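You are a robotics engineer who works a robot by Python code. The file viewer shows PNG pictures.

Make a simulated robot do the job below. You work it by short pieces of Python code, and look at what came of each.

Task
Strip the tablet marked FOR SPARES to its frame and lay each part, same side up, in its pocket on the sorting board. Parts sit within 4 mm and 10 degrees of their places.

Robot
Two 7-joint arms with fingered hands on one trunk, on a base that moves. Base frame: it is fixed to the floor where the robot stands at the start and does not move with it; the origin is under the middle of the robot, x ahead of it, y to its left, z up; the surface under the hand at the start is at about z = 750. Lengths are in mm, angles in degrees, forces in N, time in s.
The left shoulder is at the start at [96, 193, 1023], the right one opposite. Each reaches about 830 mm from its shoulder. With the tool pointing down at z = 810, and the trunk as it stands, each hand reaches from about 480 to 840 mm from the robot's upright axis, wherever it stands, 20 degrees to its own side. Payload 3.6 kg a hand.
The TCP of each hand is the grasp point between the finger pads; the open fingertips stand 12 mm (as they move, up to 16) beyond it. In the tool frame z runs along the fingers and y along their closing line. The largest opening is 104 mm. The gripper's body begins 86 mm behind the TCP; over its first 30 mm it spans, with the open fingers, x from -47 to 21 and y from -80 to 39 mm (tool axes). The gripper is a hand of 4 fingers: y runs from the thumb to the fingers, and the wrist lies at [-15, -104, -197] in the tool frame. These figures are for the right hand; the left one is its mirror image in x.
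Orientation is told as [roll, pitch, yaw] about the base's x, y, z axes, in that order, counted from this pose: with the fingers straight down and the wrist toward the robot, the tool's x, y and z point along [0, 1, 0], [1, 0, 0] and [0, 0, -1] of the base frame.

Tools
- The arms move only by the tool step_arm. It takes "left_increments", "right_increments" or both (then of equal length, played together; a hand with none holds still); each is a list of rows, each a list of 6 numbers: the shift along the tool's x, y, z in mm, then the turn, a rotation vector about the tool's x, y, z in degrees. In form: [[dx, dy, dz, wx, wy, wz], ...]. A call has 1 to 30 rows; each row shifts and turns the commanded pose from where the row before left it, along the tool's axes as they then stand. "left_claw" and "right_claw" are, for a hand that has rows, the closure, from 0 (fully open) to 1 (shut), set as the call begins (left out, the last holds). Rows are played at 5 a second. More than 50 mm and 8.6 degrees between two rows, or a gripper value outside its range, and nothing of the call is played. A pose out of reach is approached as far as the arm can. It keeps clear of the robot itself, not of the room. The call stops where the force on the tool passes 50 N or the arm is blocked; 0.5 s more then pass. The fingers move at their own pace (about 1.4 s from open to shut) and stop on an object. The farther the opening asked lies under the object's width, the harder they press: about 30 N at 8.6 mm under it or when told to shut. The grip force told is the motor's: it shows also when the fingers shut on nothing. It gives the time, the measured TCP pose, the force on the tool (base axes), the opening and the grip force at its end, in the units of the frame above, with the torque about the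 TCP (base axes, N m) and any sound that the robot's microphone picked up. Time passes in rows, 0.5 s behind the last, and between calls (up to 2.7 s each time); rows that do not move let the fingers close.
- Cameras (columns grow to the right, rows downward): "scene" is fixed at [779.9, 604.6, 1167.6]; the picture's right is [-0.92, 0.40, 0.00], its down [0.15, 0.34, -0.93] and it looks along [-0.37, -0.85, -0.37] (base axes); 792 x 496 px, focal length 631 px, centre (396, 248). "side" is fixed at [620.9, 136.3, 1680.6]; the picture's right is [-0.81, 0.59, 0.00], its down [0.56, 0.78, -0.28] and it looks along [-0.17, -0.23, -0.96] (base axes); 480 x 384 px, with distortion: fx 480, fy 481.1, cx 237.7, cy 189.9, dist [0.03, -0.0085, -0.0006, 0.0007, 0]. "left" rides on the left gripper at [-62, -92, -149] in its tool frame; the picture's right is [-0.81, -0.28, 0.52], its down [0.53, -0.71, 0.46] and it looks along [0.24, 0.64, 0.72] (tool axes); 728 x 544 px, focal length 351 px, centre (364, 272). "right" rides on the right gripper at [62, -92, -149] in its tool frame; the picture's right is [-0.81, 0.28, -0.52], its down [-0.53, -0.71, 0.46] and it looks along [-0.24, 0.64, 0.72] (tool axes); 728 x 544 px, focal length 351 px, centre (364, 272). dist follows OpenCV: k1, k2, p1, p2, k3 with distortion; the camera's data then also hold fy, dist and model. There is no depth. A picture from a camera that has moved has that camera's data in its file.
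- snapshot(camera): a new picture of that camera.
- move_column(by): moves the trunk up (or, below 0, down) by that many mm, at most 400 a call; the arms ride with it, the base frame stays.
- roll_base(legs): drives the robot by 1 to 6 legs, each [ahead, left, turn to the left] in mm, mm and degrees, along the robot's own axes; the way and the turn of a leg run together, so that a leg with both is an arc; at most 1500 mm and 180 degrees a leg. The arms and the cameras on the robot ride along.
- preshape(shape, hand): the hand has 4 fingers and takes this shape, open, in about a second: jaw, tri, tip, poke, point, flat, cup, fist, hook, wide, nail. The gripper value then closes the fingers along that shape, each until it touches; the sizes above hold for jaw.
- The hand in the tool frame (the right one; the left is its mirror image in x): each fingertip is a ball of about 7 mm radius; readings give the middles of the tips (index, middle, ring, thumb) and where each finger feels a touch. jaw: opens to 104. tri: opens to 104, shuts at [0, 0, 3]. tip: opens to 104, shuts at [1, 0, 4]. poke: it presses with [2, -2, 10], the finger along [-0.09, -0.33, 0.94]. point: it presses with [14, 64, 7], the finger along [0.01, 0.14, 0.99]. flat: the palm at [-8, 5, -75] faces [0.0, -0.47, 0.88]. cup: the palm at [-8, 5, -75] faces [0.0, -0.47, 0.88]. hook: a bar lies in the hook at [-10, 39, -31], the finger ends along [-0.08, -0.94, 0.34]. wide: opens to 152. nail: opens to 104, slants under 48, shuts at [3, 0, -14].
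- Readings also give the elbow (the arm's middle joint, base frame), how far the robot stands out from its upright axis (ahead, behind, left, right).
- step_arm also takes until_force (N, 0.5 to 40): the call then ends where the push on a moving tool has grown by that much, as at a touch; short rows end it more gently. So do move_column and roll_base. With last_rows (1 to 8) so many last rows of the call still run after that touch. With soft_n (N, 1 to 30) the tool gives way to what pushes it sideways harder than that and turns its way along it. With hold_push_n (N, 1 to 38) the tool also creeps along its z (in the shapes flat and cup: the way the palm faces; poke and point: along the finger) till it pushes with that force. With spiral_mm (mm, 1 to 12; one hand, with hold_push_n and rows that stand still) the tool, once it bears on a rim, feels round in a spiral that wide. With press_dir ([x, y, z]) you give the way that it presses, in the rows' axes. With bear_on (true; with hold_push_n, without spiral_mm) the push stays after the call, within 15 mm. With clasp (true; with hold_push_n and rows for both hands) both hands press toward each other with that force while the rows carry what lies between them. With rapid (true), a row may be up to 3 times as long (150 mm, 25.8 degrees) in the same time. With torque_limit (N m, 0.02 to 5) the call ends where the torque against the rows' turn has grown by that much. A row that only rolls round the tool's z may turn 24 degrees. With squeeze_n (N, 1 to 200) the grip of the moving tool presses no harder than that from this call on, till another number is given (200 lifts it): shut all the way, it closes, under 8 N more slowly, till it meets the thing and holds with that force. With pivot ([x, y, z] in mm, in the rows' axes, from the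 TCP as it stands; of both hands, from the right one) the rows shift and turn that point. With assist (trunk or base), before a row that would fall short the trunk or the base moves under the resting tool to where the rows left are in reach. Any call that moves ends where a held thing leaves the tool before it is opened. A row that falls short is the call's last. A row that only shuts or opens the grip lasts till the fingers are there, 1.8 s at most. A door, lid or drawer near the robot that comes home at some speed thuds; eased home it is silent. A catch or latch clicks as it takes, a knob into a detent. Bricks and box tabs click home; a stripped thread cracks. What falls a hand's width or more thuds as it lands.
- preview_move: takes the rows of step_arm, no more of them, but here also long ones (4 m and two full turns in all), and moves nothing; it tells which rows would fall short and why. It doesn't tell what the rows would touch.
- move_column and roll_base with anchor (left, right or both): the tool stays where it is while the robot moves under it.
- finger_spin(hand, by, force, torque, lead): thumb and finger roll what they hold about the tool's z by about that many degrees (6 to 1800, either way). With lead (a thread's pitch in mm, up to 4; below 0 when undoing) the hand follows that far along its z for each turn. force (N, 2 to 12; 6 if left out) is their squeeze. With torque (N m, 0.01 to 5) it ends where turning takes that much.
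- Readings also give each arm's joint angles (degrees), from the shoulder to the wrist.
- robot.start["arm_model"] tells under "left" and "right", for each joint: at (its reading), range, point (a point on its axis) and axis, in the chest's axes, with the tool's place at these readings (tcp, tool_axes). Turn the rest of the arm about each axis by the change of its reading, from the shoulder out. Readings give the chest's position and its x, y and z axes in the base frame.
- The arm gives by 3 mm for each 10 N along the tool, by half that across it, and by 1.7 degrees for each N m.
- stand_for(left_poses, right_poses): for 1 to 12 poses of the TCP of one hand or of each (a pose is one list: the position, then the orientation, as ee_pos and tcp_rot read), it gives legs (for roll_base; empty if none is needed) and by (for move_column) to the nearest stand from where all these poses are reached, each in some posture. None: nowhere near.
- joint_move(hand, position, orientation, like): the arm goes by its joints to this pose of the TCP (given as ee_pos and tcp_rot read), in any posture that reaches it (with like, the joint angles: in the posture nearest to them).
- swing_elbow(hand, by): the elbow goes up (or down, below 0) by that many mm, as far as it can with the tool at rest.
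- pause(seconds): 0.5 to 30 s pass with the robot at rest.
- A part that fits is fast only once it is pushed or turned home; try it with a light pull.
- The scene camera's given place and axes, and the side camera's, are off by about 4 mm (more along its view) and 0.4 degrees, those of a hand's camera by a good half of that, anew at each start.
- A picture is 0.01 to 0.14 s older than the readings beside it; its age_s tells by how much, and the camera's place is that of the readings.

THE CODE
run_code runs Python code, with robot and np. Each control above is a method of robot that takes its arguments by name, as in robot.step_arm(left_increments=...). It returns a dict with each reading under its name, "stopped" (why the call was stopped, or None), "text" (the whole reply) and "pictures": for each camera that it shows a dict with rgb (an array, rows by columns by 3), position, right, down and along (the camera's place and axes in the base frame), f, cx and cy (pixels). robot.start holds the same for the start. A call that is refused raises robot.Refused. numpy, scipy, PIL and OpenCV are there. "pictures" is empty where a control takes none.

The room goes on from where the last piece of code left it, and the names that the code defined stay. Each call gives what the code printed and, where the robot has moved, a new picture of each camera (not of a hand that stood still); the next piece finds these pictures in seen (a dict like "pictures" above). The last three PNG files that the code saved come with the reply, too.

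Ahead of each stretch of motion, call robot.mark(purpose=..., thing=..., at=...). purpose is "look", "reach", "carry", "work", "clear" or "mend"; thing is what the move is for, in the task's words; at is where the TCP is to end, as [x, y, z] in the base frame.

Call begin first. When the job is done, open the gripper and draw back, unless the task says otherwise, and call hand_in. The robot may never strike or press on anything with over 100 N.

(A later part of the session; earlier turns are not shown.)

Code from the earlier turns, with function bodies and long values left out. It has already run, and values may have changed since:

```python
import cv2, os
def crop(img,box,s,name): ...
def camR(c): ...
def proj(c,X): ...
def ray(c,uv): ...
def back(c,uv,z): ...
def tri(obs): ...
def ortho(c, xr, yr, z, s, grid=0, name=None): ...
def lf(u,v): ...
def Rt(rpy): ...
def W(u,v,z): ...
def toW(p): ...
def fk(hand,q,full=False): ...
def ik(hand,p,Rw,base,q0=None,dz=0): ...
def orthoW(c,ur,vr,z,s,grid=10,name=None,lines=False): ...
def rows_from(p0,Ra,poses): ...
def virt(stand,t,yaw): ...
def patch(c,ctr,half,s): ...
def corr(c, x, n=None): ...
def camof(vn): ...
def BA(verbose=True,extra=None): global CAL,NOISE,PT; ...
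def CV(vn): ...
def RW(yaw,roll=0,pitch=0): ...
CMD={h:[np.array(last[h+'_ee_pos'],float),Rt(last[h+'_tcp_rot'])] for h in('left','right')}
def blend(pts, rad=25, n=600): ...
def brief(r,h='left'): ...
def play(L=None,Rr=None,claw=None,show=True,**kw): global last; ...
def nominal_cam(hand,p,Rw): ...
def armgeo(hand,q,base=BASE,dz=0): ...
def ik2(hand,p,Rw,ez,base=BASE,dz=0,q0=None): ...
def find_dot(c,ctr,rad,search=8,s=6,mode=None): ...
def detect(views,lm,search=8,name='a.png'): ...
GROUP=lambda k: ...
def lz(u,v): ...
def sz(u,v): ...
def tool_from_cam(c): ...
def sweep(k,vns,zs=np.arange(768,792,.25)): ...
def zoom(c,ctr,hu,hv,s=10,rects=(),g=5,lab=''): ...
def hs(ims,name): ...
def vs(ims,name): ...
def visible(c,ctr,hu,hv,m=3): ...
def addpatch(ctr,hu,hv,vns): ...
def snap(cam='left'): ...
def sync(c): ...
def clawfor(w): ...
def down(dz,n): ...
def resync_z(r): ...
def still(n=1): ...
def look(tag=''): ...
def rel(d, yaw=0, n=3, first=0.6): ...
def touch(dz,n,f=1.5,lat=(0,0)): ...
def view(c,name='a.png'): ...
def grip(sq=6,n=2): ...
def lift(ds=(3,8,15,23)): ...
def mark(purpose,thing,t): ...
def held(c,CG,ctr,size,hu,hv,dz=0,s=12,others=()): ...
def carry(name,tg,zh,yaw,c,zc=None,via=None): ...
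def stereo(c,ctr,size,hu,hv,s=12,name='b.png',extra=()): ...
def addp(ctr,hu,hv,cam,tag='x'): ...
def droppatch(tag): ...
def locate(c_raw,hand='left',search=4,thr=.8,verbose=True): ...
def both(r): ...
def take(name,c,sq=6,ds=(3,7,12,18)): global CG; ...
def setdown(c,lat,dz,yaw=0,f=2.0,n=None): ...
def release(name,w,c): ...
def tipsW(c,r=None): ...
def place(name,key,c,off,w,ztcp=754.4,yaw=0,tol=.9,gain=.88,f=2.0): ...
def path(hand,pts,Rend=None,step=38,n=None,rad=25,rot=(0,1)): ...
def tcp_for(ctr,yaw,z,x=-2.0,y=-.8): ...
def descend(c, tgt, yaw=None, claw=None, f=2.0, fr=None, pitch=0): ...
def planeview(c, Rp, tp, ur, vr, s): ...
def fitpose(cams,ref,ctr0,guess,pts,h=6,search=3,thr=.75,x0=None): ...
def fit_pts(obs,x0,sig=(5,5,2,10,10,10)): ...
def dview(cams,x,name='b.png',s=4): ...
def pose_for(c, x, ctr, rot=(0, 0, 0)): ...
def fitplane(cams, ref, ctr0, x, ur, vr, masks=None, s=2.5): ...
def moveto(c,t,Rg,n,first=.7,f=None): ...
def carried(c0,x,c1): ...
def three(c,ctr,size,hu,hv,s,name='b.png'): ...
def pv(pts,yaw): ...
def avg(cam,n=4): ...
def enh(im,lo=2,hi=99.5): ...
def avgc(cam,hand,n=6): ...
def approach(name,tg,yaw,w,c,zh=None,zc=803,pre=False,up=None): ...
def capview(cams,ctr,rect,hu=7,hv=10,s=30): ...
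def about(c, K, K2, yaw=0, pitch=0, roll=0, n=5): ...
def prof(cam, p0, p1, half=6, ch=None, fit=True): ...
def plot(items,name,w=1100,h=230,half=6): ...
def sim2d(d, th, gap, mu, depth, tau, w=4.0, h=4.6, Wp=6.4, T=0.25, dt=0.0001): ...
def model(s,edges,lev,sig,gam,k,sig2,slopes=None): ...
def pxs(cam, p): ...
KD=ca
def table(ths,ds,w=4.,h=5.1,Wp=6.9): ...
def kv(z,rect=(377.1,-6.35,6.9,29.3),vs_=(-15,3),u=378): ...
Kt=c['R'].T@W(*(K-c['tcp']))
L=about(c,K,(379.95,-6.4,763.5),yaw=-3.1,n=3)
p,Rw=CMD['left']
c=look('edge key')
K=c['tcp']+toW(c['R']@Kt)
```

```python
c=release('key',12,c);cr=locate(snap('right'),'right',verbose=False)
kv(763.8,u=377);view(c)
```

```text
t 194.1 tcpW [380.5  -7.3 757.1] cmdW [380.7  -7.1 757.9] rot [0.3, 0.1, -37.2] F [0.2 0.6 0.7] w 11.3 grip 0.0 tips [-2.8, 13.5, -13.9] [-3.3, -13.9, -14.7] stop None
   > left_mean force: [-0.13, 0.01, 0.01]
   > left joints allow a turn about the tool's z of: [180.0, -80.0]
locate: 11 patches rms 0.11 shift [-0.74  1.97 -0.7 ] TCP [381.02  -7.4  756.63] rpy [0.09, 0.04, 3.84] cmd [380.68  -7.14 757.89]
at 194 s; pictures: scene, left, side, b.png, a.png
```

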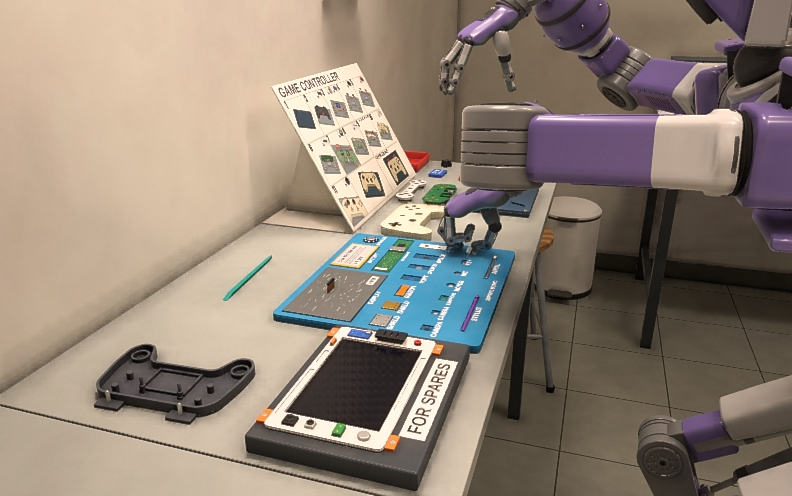

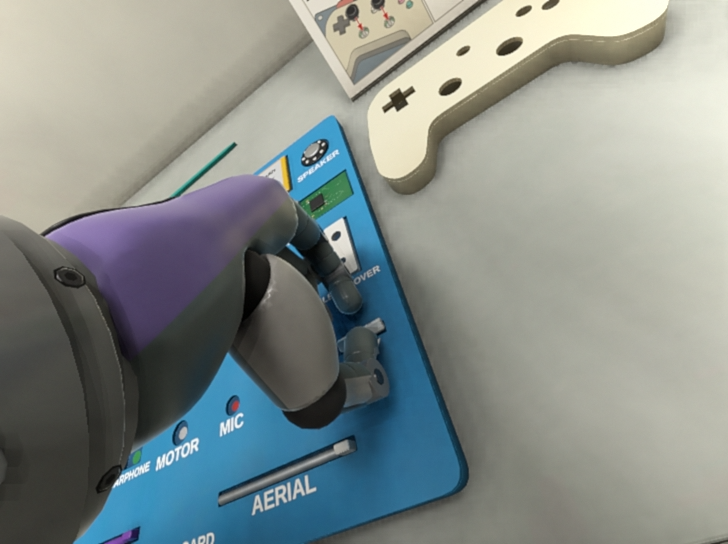

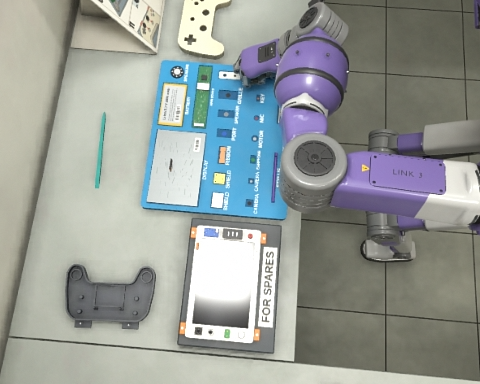

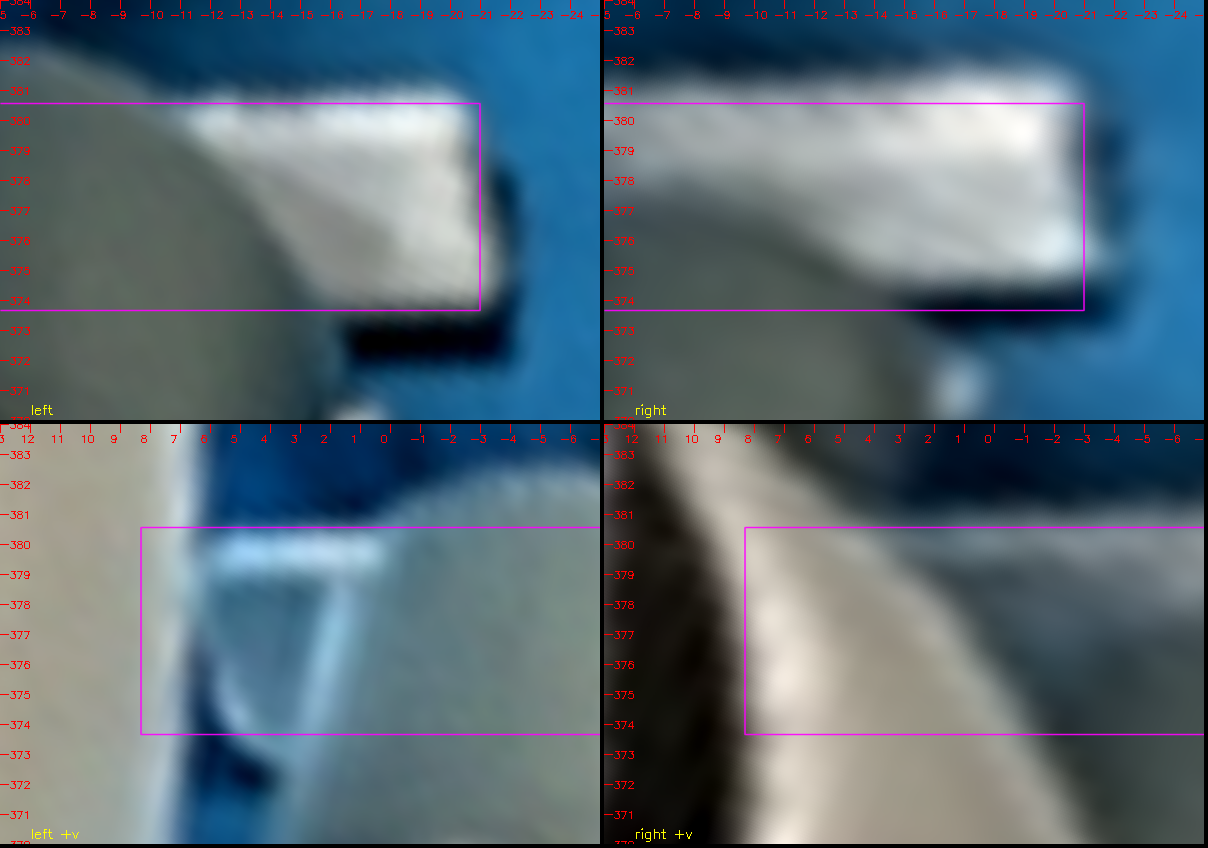

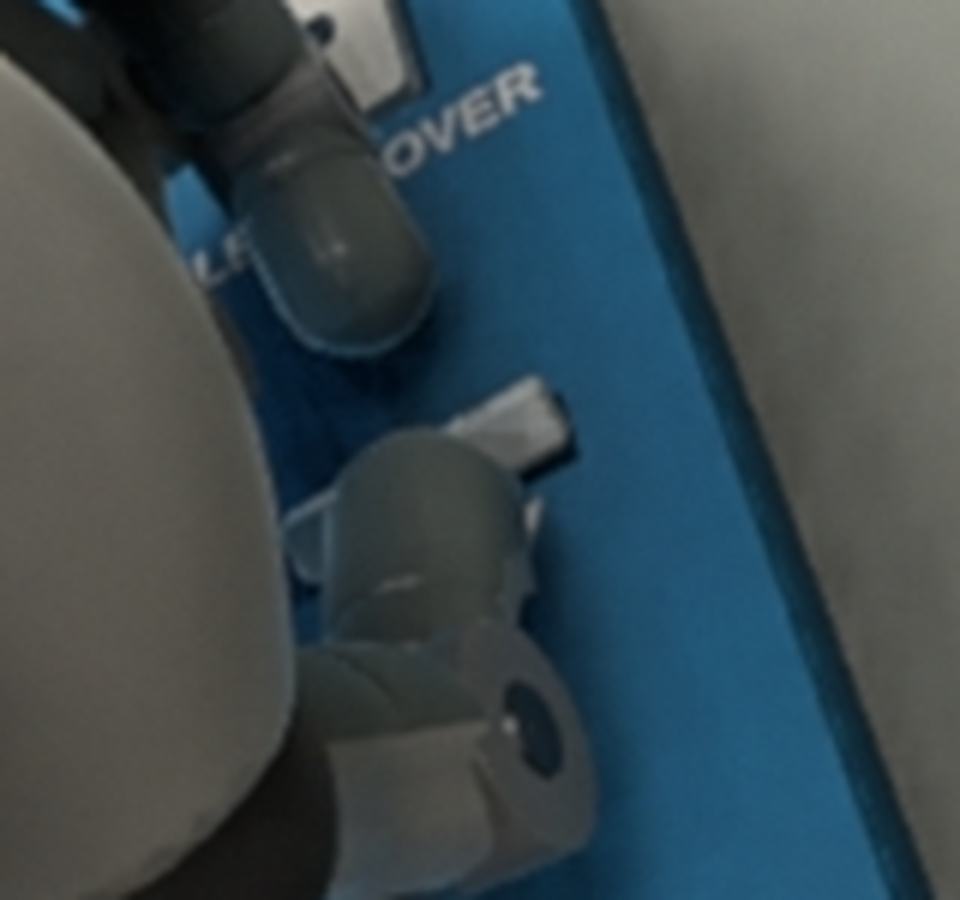

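```python
ca=avgc('left','left',6);cra=avgc('right','right',6);KE=(ca,cra)
plot([('left -17..-19.6',prof(ca,(378,-16.8,762.5),(378,-19.4,762.5),fit=False)),
      ('left +v',prof(ca,(378,3.2,762.5),(378,4.8,762.5),fit=False)),
      ('right',prof(cra,(378,-14.5,762.5),(378,-19.3,762.5),fit=False))],'b.png',half=6,h=230)
ims=[]
for x,fx,hw in ((ca,16,(22,34)),(cra,20,(17,27))):
    px=proj(x,W(378,-8,762)).round().astype(int);sub=x['rgb'][px[1]-hw[0]:px[1]+hw[0],px[0]-hw[1]:px[0]+hw[1]].astype(float)
    ims.append(cv2.resize((np.clip(sub/190,0,1)**.75*255).astype(np.uint8),None,fx=fx,fy=fx,interpolation=cv2.INTER_CUBIC))
vs(ims,'a.png')
```

```text
at 194 s; pictures: b.png, a.png
```

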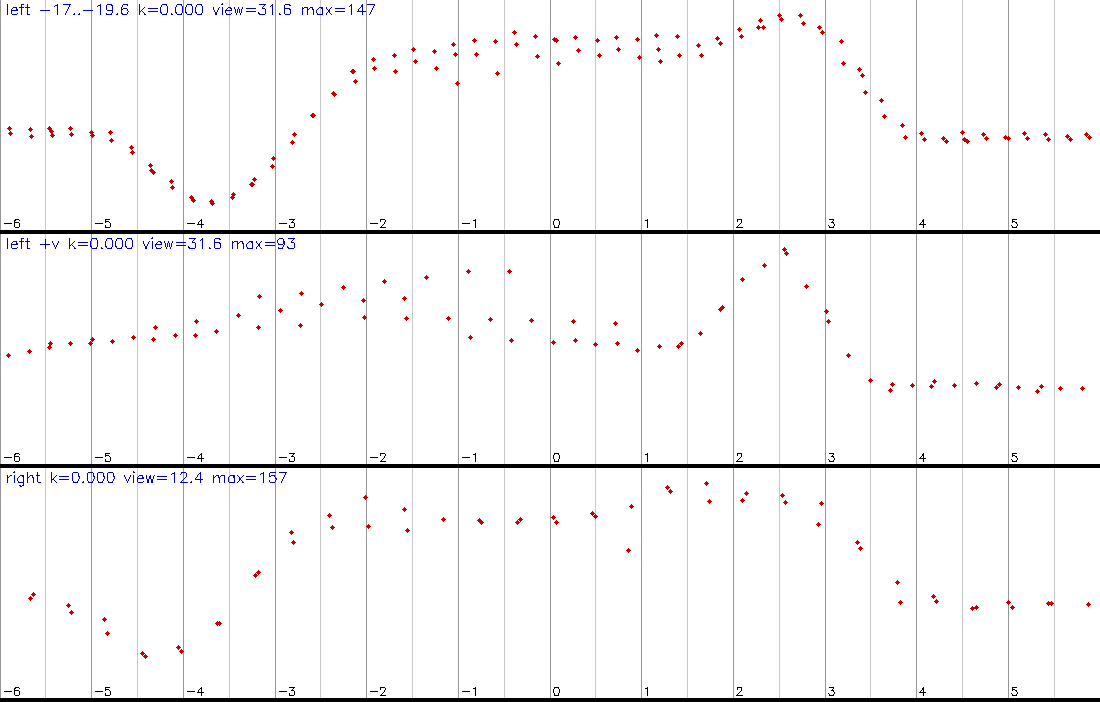

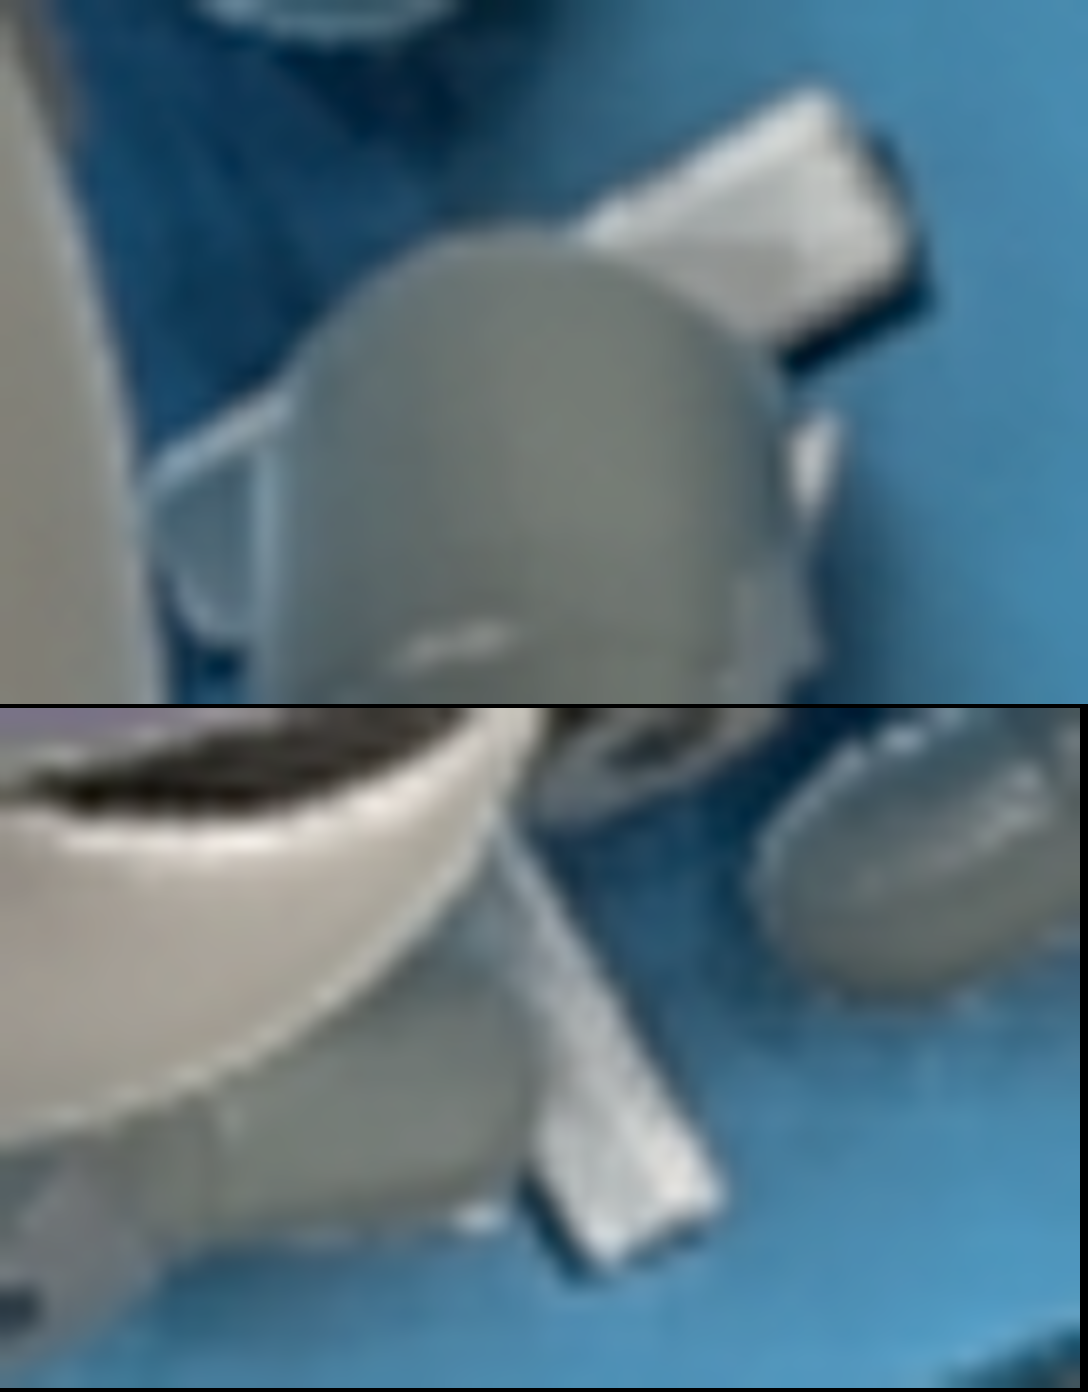

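```python
p,Rw=CMD['left'];mark('mend','key',(372.8,-7,754.6))
r=play([(p+W(*d),Rw) for d in ((-2,.2,-.7),(-4.3,.4,-1.6),(-6.1,.4,-2),(-7.3,.4,-2),(-8.2,.4,-2))],until_force=5)
c=look('nudge key');cr=locate(snap('right'),'right',verbose=False)
kv(763.4,u=377);view(c)
```

```text
t 195.3 tcpW [372.   -8.4 755.8] cmdW [372.5  -6.7 755.9] rot [0.3, 0.0, -37.2] F [-0.1  0.3 -0.1] w 12.4 grip 0.1 tips [-2.8, 13.5, -13.9] [-3.3, -13.9, -14.7] stop None
   > left joints allow a turn about the tool's z of: [190.0, -90.0]
locate: 11 patches rms 0.12 shift [-1.12  2.14 -1.  ] TCP [372.54  -7.12 755.45] rpy [0.13, 0.0, 3.82] cmd [372.48  -6.74 755.89]
at 195 s; pictures: scene, left, side, b.png, a.png
```

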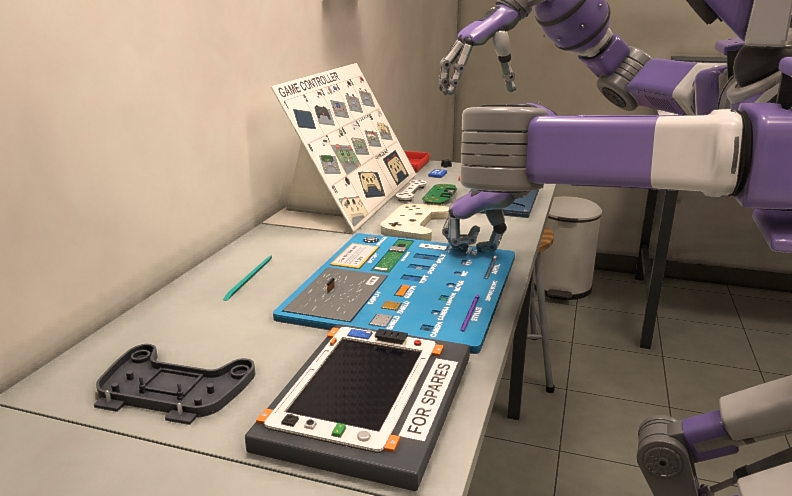

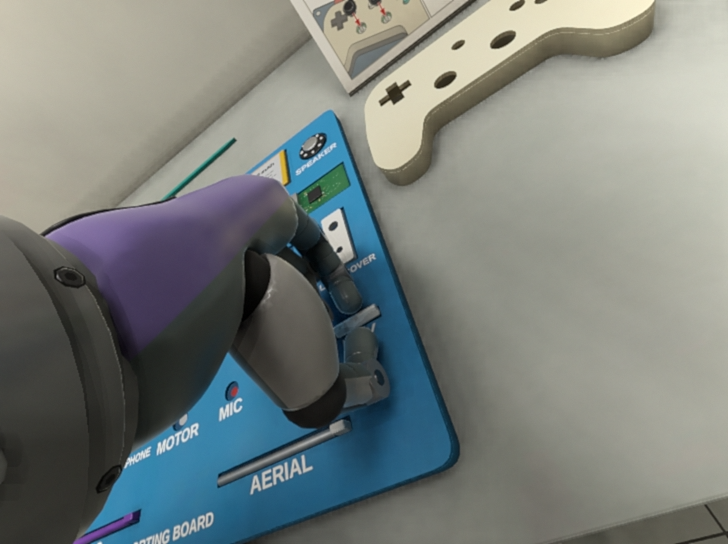

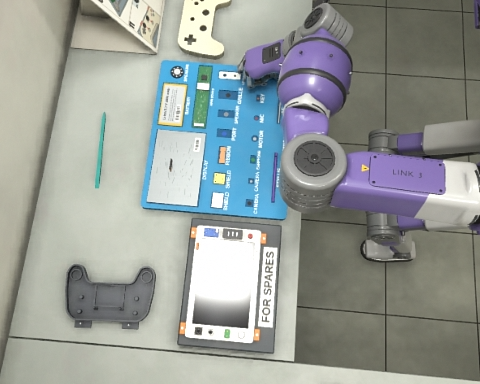

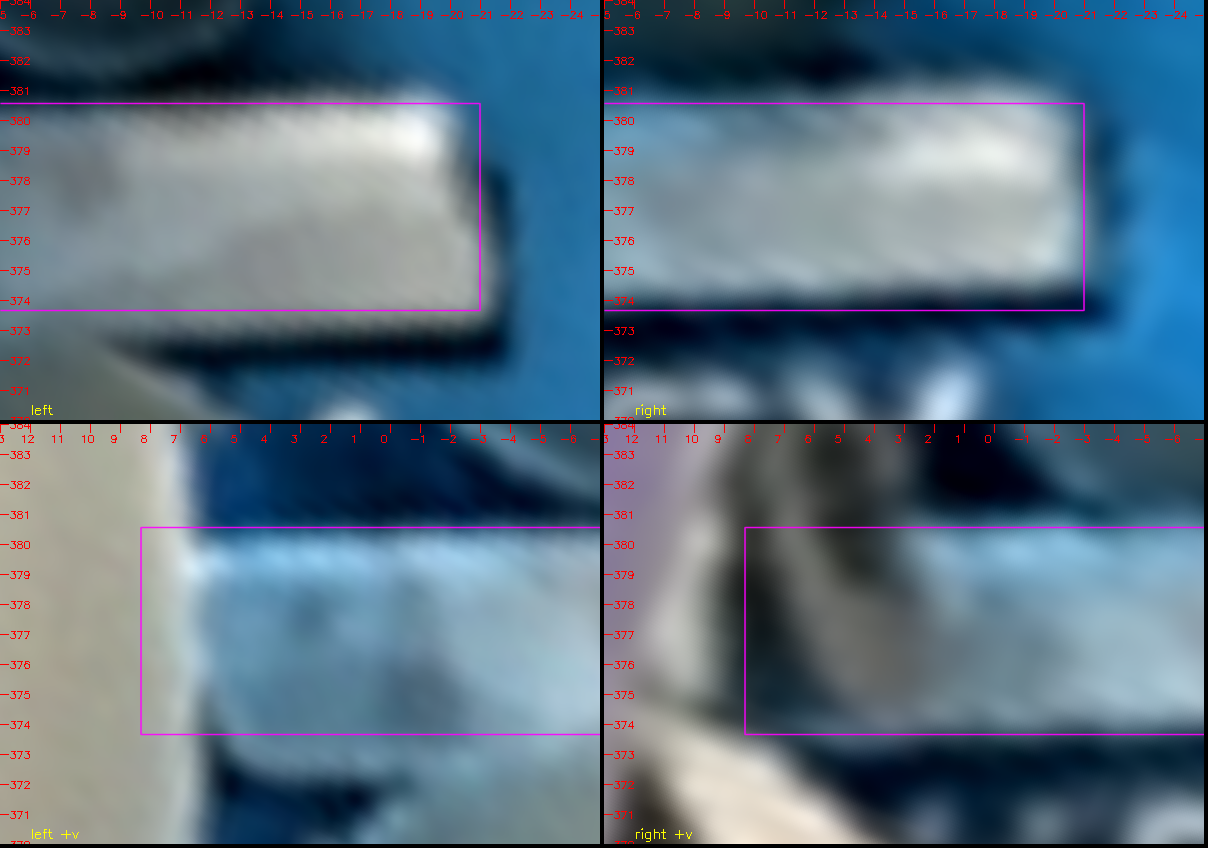

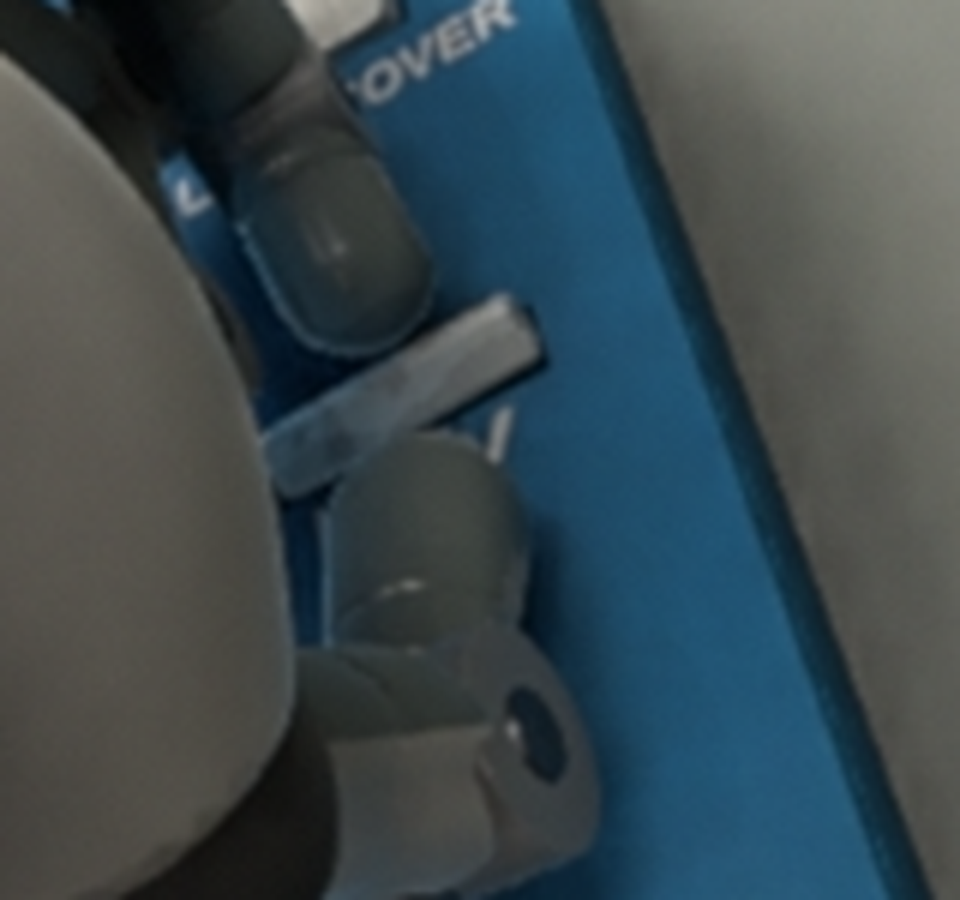

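```python
p,Rw=CMD['left'];mark('mend','key',(370.9,-7,755.4))
r=play([(p+W(*d),Rw) for d in ((-.7,0,0),(-1.3,0,0),(-1.8,0,0))],until_force=5)
c=look('nudge key');cr=locate(snap('right'),'right',verbose=False)
kv(763.4,u=377)
```

```text
t 196.2 tcpW [369.8  -6.6 756.2] cmdW [370.7  -6.7 755.9] rot [0.3, 0.0, -37.2] F [-0.2 -0.3 -0.9] w 12.4 grip 0.1 tips [-2.8, 13.5, -13.9] [-3.3, -13.9, -14.7] stop None
   > left joints allow a turn about the tool's z of: [190.0, -90.0]
locate: 12 patches rms 0.14 shift [-1.24  1.8  -0.49] TCP [370.17  -6.92 755.61] rpy [0.11, 0.01, 3.83] cmd [370.68  -6.74 755.89]
at 196 s; pictures: scene, side, b.png
```

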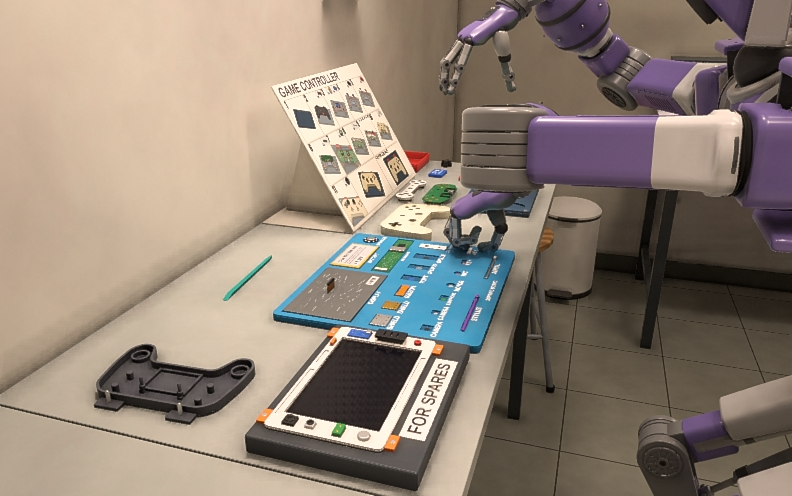

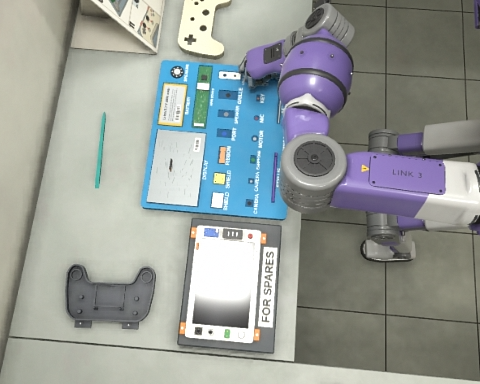

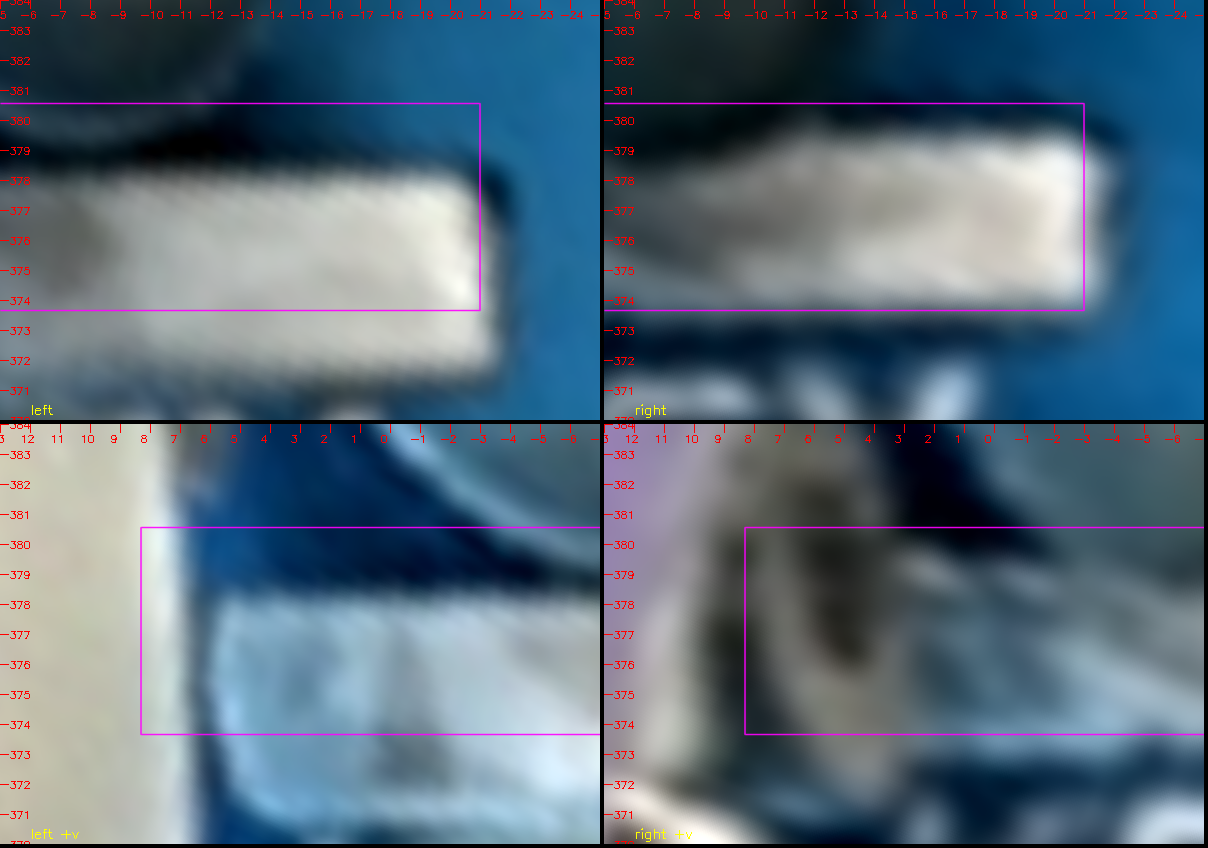

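```python
ca=avgc('left','left',6);cra=avgc('right','right',6)
def pics(ca,cra,ctr=(378,-8,762)):
    ims=[]
    for x,fx,hw in ((ca,16,(22,34)),(cra,20,(17,27))):
        px=proj(x,W(*ctr)).round().astype(int);sub=x['rgb'][px[1]-hw[0]:px[1]+hw[0],px[0]-hw[1]:px[0]+hw[1]].astype(float)
        ims.append(cv2.resize((np.clip(sub/190,0,1)**.9*255).astype(np.uint8),None,fx=fx,fy=fx,interpolation=cv2.INTER_CUBIC))
    vs(ims,'a.png')
plot([('left -15..-19',prof(ca,(377,-16,762.1),(377,-19,762.1),fit=False)),
      ('left -11..-14',prof(ca,(377,-11.5,762.1),(377,-14,762.1),fit=False)),
      ('left +v',prof(ca,(377,1.5,762.1),(377,3.8,762.1),fit=False)),
      ('right',prof(cra,(377,-15,762.1),(377,-19.3,762.1),fit=False))],'b.png',half=6,h=230)
pics(ca,cra)
```

```text
at 196 s; pictures: b.png, a.png
```

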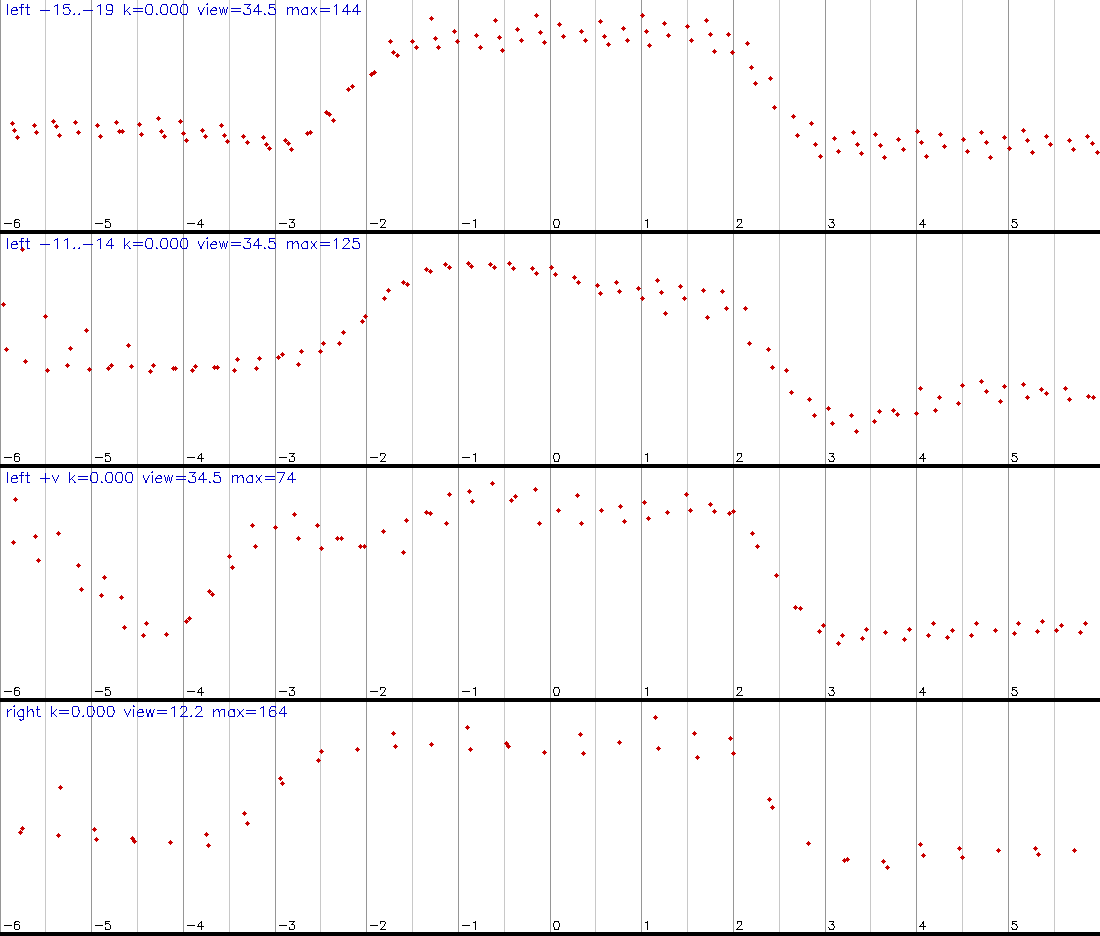

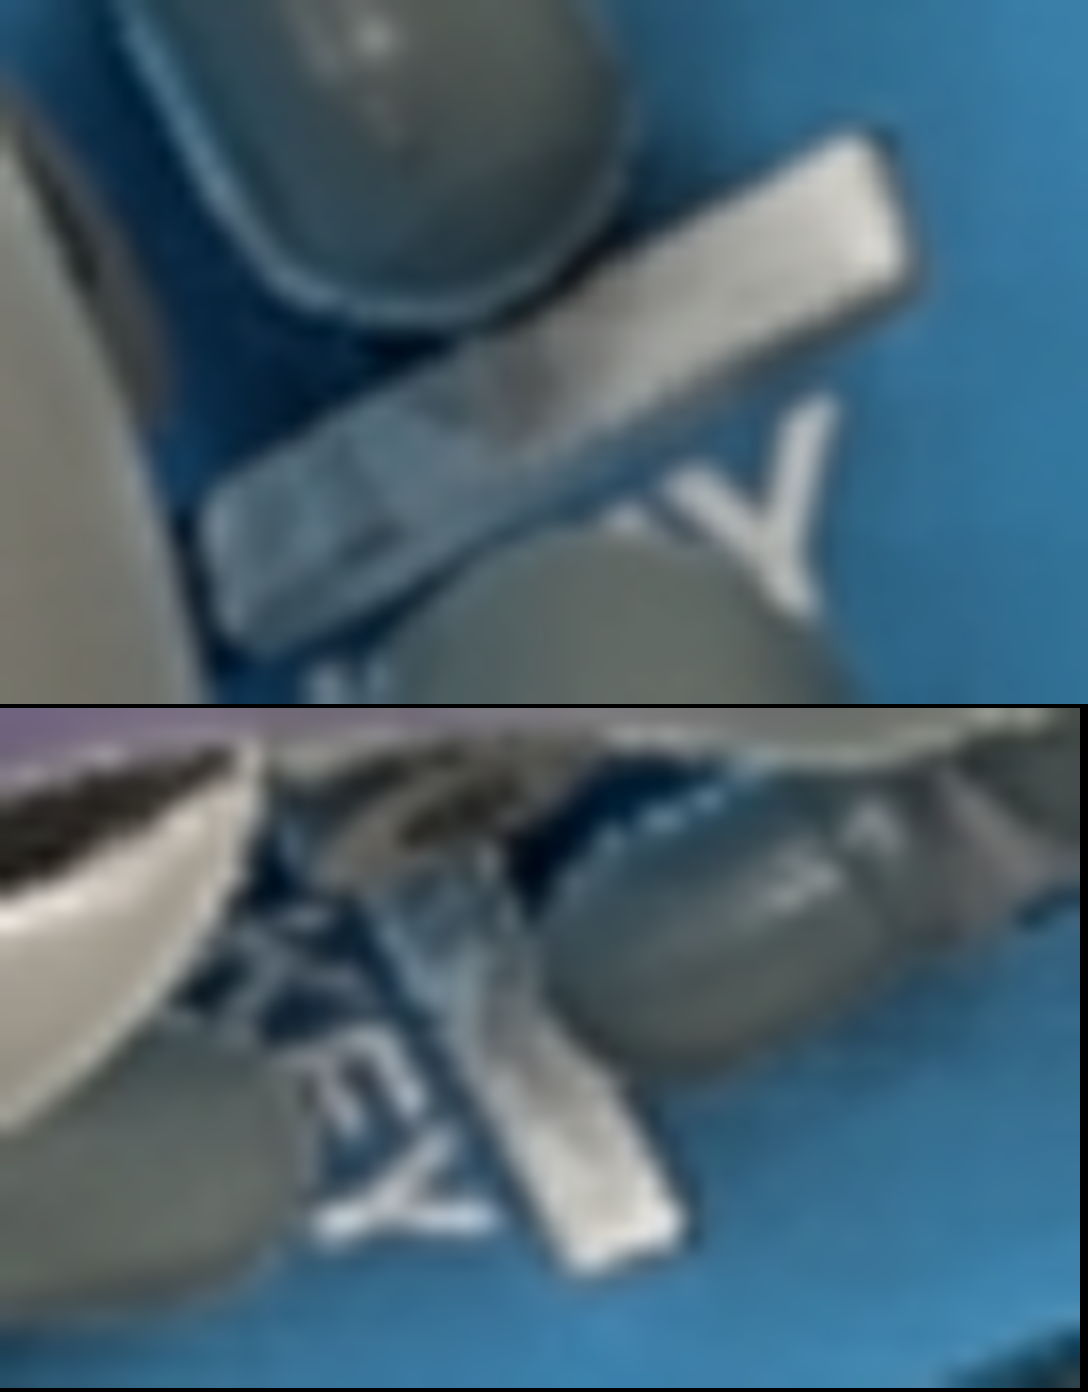

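```python
c_old,cr_old=c,cr
print(c['tcp'],ca['tcp'],toW(cr['position']),toW(cra['position']))
rect=(377.1,-6.35,6.9,29.3)
ims=[zoom(x,(377,-7,762.1),8,18,16,[rect],lab=n,g=1) for n,x in (('left then',c),('left now',ca),('right then',cr),('right now',cra),('left flat before',KD),('left leaning',KE[0]))]
vs([hs(ims[:2],None),hs(ims[2:4],None),hs(ims[4:],None)],'b.png')
```

```text
[370.16926481  -6.92497089 755.61462651] [370.30910233  -6.84663168 755.58140301] [ 290.13052318 -158.93614883 1163.2830345 ] [ 290.13185839 -158.93428745 1163.28263899]
at 196 s; pictures: b.png
```

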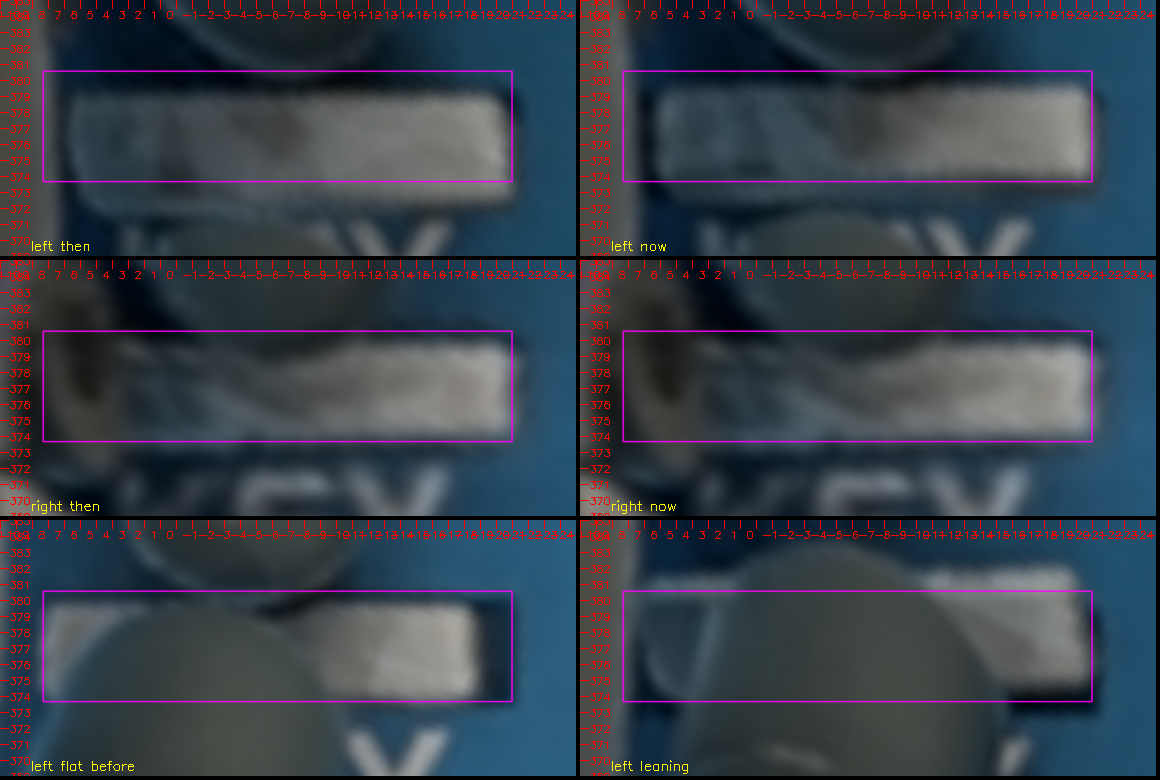

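```python
c=ca;sync(c);p,Rw=CMD['left'];mark('mend','key',(378.2,-7.8,754))
r=play([(p+W(*d),Rw) for d in ((.8,0,1.3),(4,-.5,1.8),(7.5,-.8,1.2),(8.6,-.8,0),(8.6,-.8,-.9),(8.6,-.8,-1.5))],claw=clawfor(8.5),until_force=3.5)
c=look('over key')
if abs(c['tcp'][0]-378)<1.3 and c['tcp'][2]<755.3:
    r=play(still(3),hold_push_n=3)
    r=play(still(2),claw=1.0,squeeze_n=4.5,hold_push_n=3)
    c=look('grip key');CG=c
cr=locate(snap('right'),'right',verbose=False)
kv(762.1,u=377)
```

```text
t 197.9 tcpW [378.4  -7.4 755.6] cmdW [378.9  -7.6 754.1] rot [0.3, 0.0, -37.2] F [-1.1  0.9  1.5] w 9.6 grip 0.0 tips [-4.0, 12.0, -12.8] [-2.0, -11.6, -14.4] stop None
   > left_touch: [[-6.0, 13.8, -6.1], -, -, -]
   > left joints allow a turn about the tool's z of: [180.0, -80.0]
locate: 11 patches rms 0.11 shift [-1.22  1.31 -1.36] TCP [378.71  -8.05 754.14] rpy [0.09, -0.07, 3.78] cmd [378.91  -7.65 754.08]
t 198.7 tcpW [378.5  -7.5 755.2] cmdW [378.9  -7.6 754.1] rot [0.3, 0.0, -37.2] F [ 0.1 -0.4  2.7] w 10.0 grip 0.1 tips [-2.9, 12.2, -13.9] [-2.0, -11.6, -14.4] stop None
   > left_mean force: [0.07, -0.41, 2.37]
   > left_touch: [[-6.6, 16.4, -7.3], -, -, [-0.2, -10.3, -7.0]]
   > left joints allow a turn about the tool's z of: [180.0, -80.0]
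t 199.6 tcpW [378.7  -7.6 755.1] cmdW [378.9  -7.6 754.1] rot [0.2, 0.0, -37.1] F [ 0.3 -0.8  1.2] w 2.6 grip 5.1 tips [-4.3, 6.3, -13.8] [-2.4, -11.1, -14.3] stop None
   > left_mean force: [0.46, -0.5, 3.74]
   > left_touch: [[-2.4, 4.4, -7.4], -, -, [1.3, -5.3, -8.2]]
   > left joints allow a turn about the tool's z of: [180.0, -80.0]
locate: 11 patches rms 0.11 shift [-1.16  1.29 -1.48] TCP [379.15  -8.25 753.57] rpy [0.09, -0.1, 3.81] cmd [378.91  -7.65 754.08]
at 200 s; pictures: scene, left, side, b.png
```

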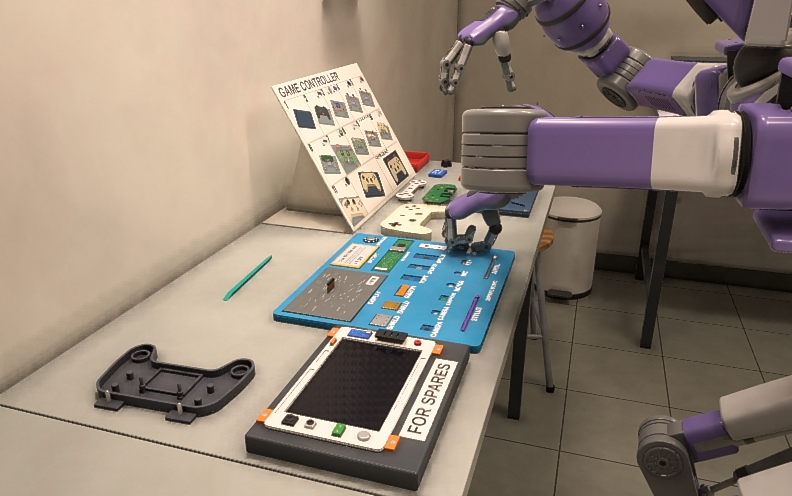

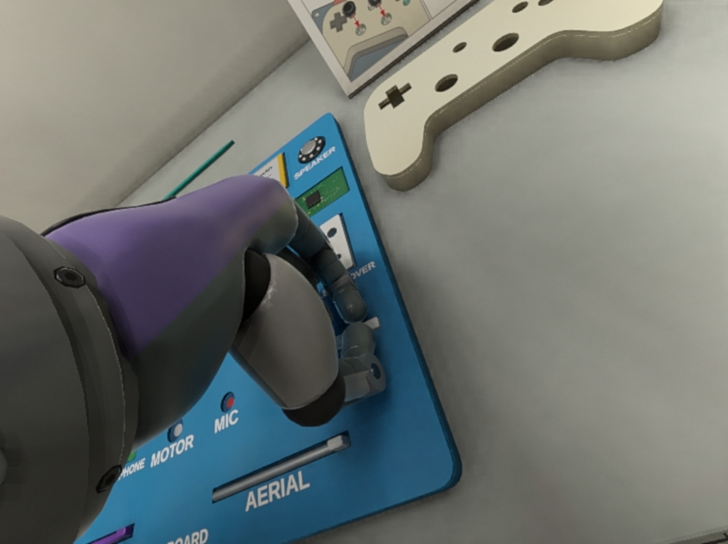

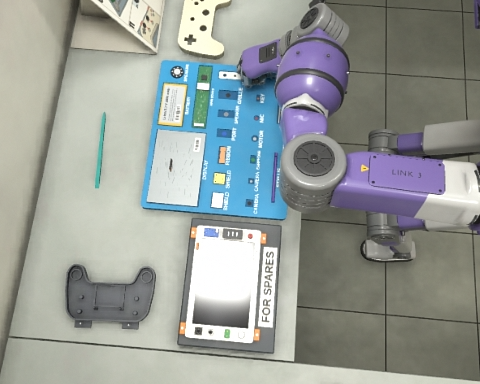

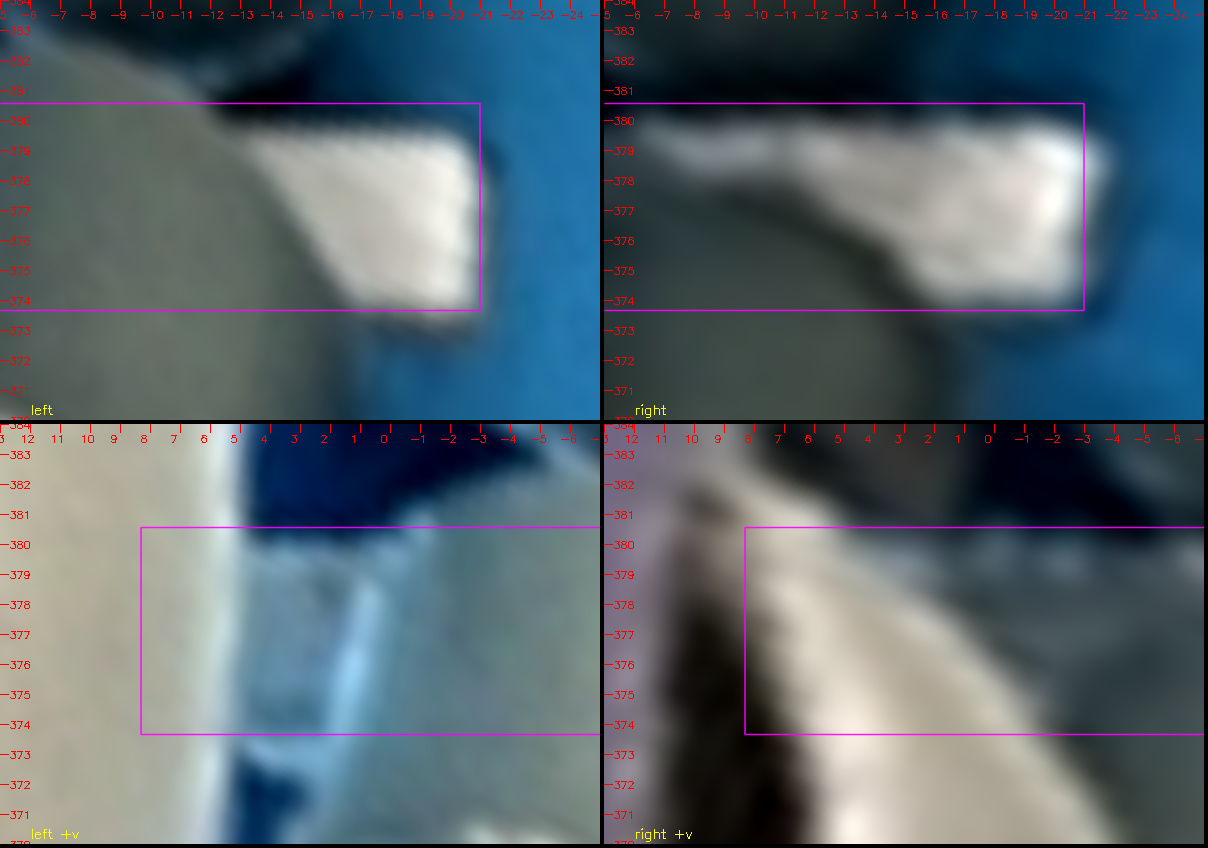

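```python
sync(c);p,Rw=CMD['left'];mark('mend','key',(381.5,-6.9,757))
r=play([(p+W(*d),Rw) for d in ((0,.6,1.8),(0,1.2,3.8),(.4,1.5,5.4),(1.8,1.6,5.6),(2.9,1.6,5.0),(3.0,1.6,4.5))])
c=look('lift key');cr=locate(snap('right'),'right',verbose=False)
zt=762.1+c['tcp'][2]-CG['tcp'][2];print(zt)
kv(zt,u=379)
```

```text
t 201.0 tcpW [382.   -6.1 757.8] cmdW [382.1  -6.7 758.1] rot [0.2, 0.1, -37.2] F [-0.2  0.6  0.8] w 1.6 grip 4.2 tips [-4.3, 6.3, -13.8] [-2.4, -11.1, -14.3] stop None
   > left_touch: [[0.1, -0.8, -8.9], -, -, [0.9, -6.0, -6.5]]
   > left joints allow a turn about the tool's z of: [180.0, -80.0]
locate: 12 patches rms 0.1 shift [-1.05  2.26 -1.65] TCP [381.77  -5.68 757.4 ] rpy [0.09, 0.03, 3.78] cmd [382.15  -6.65 758.07]
765.9344996490984
at 201 s; pictures: scene, left, side, b.png
```

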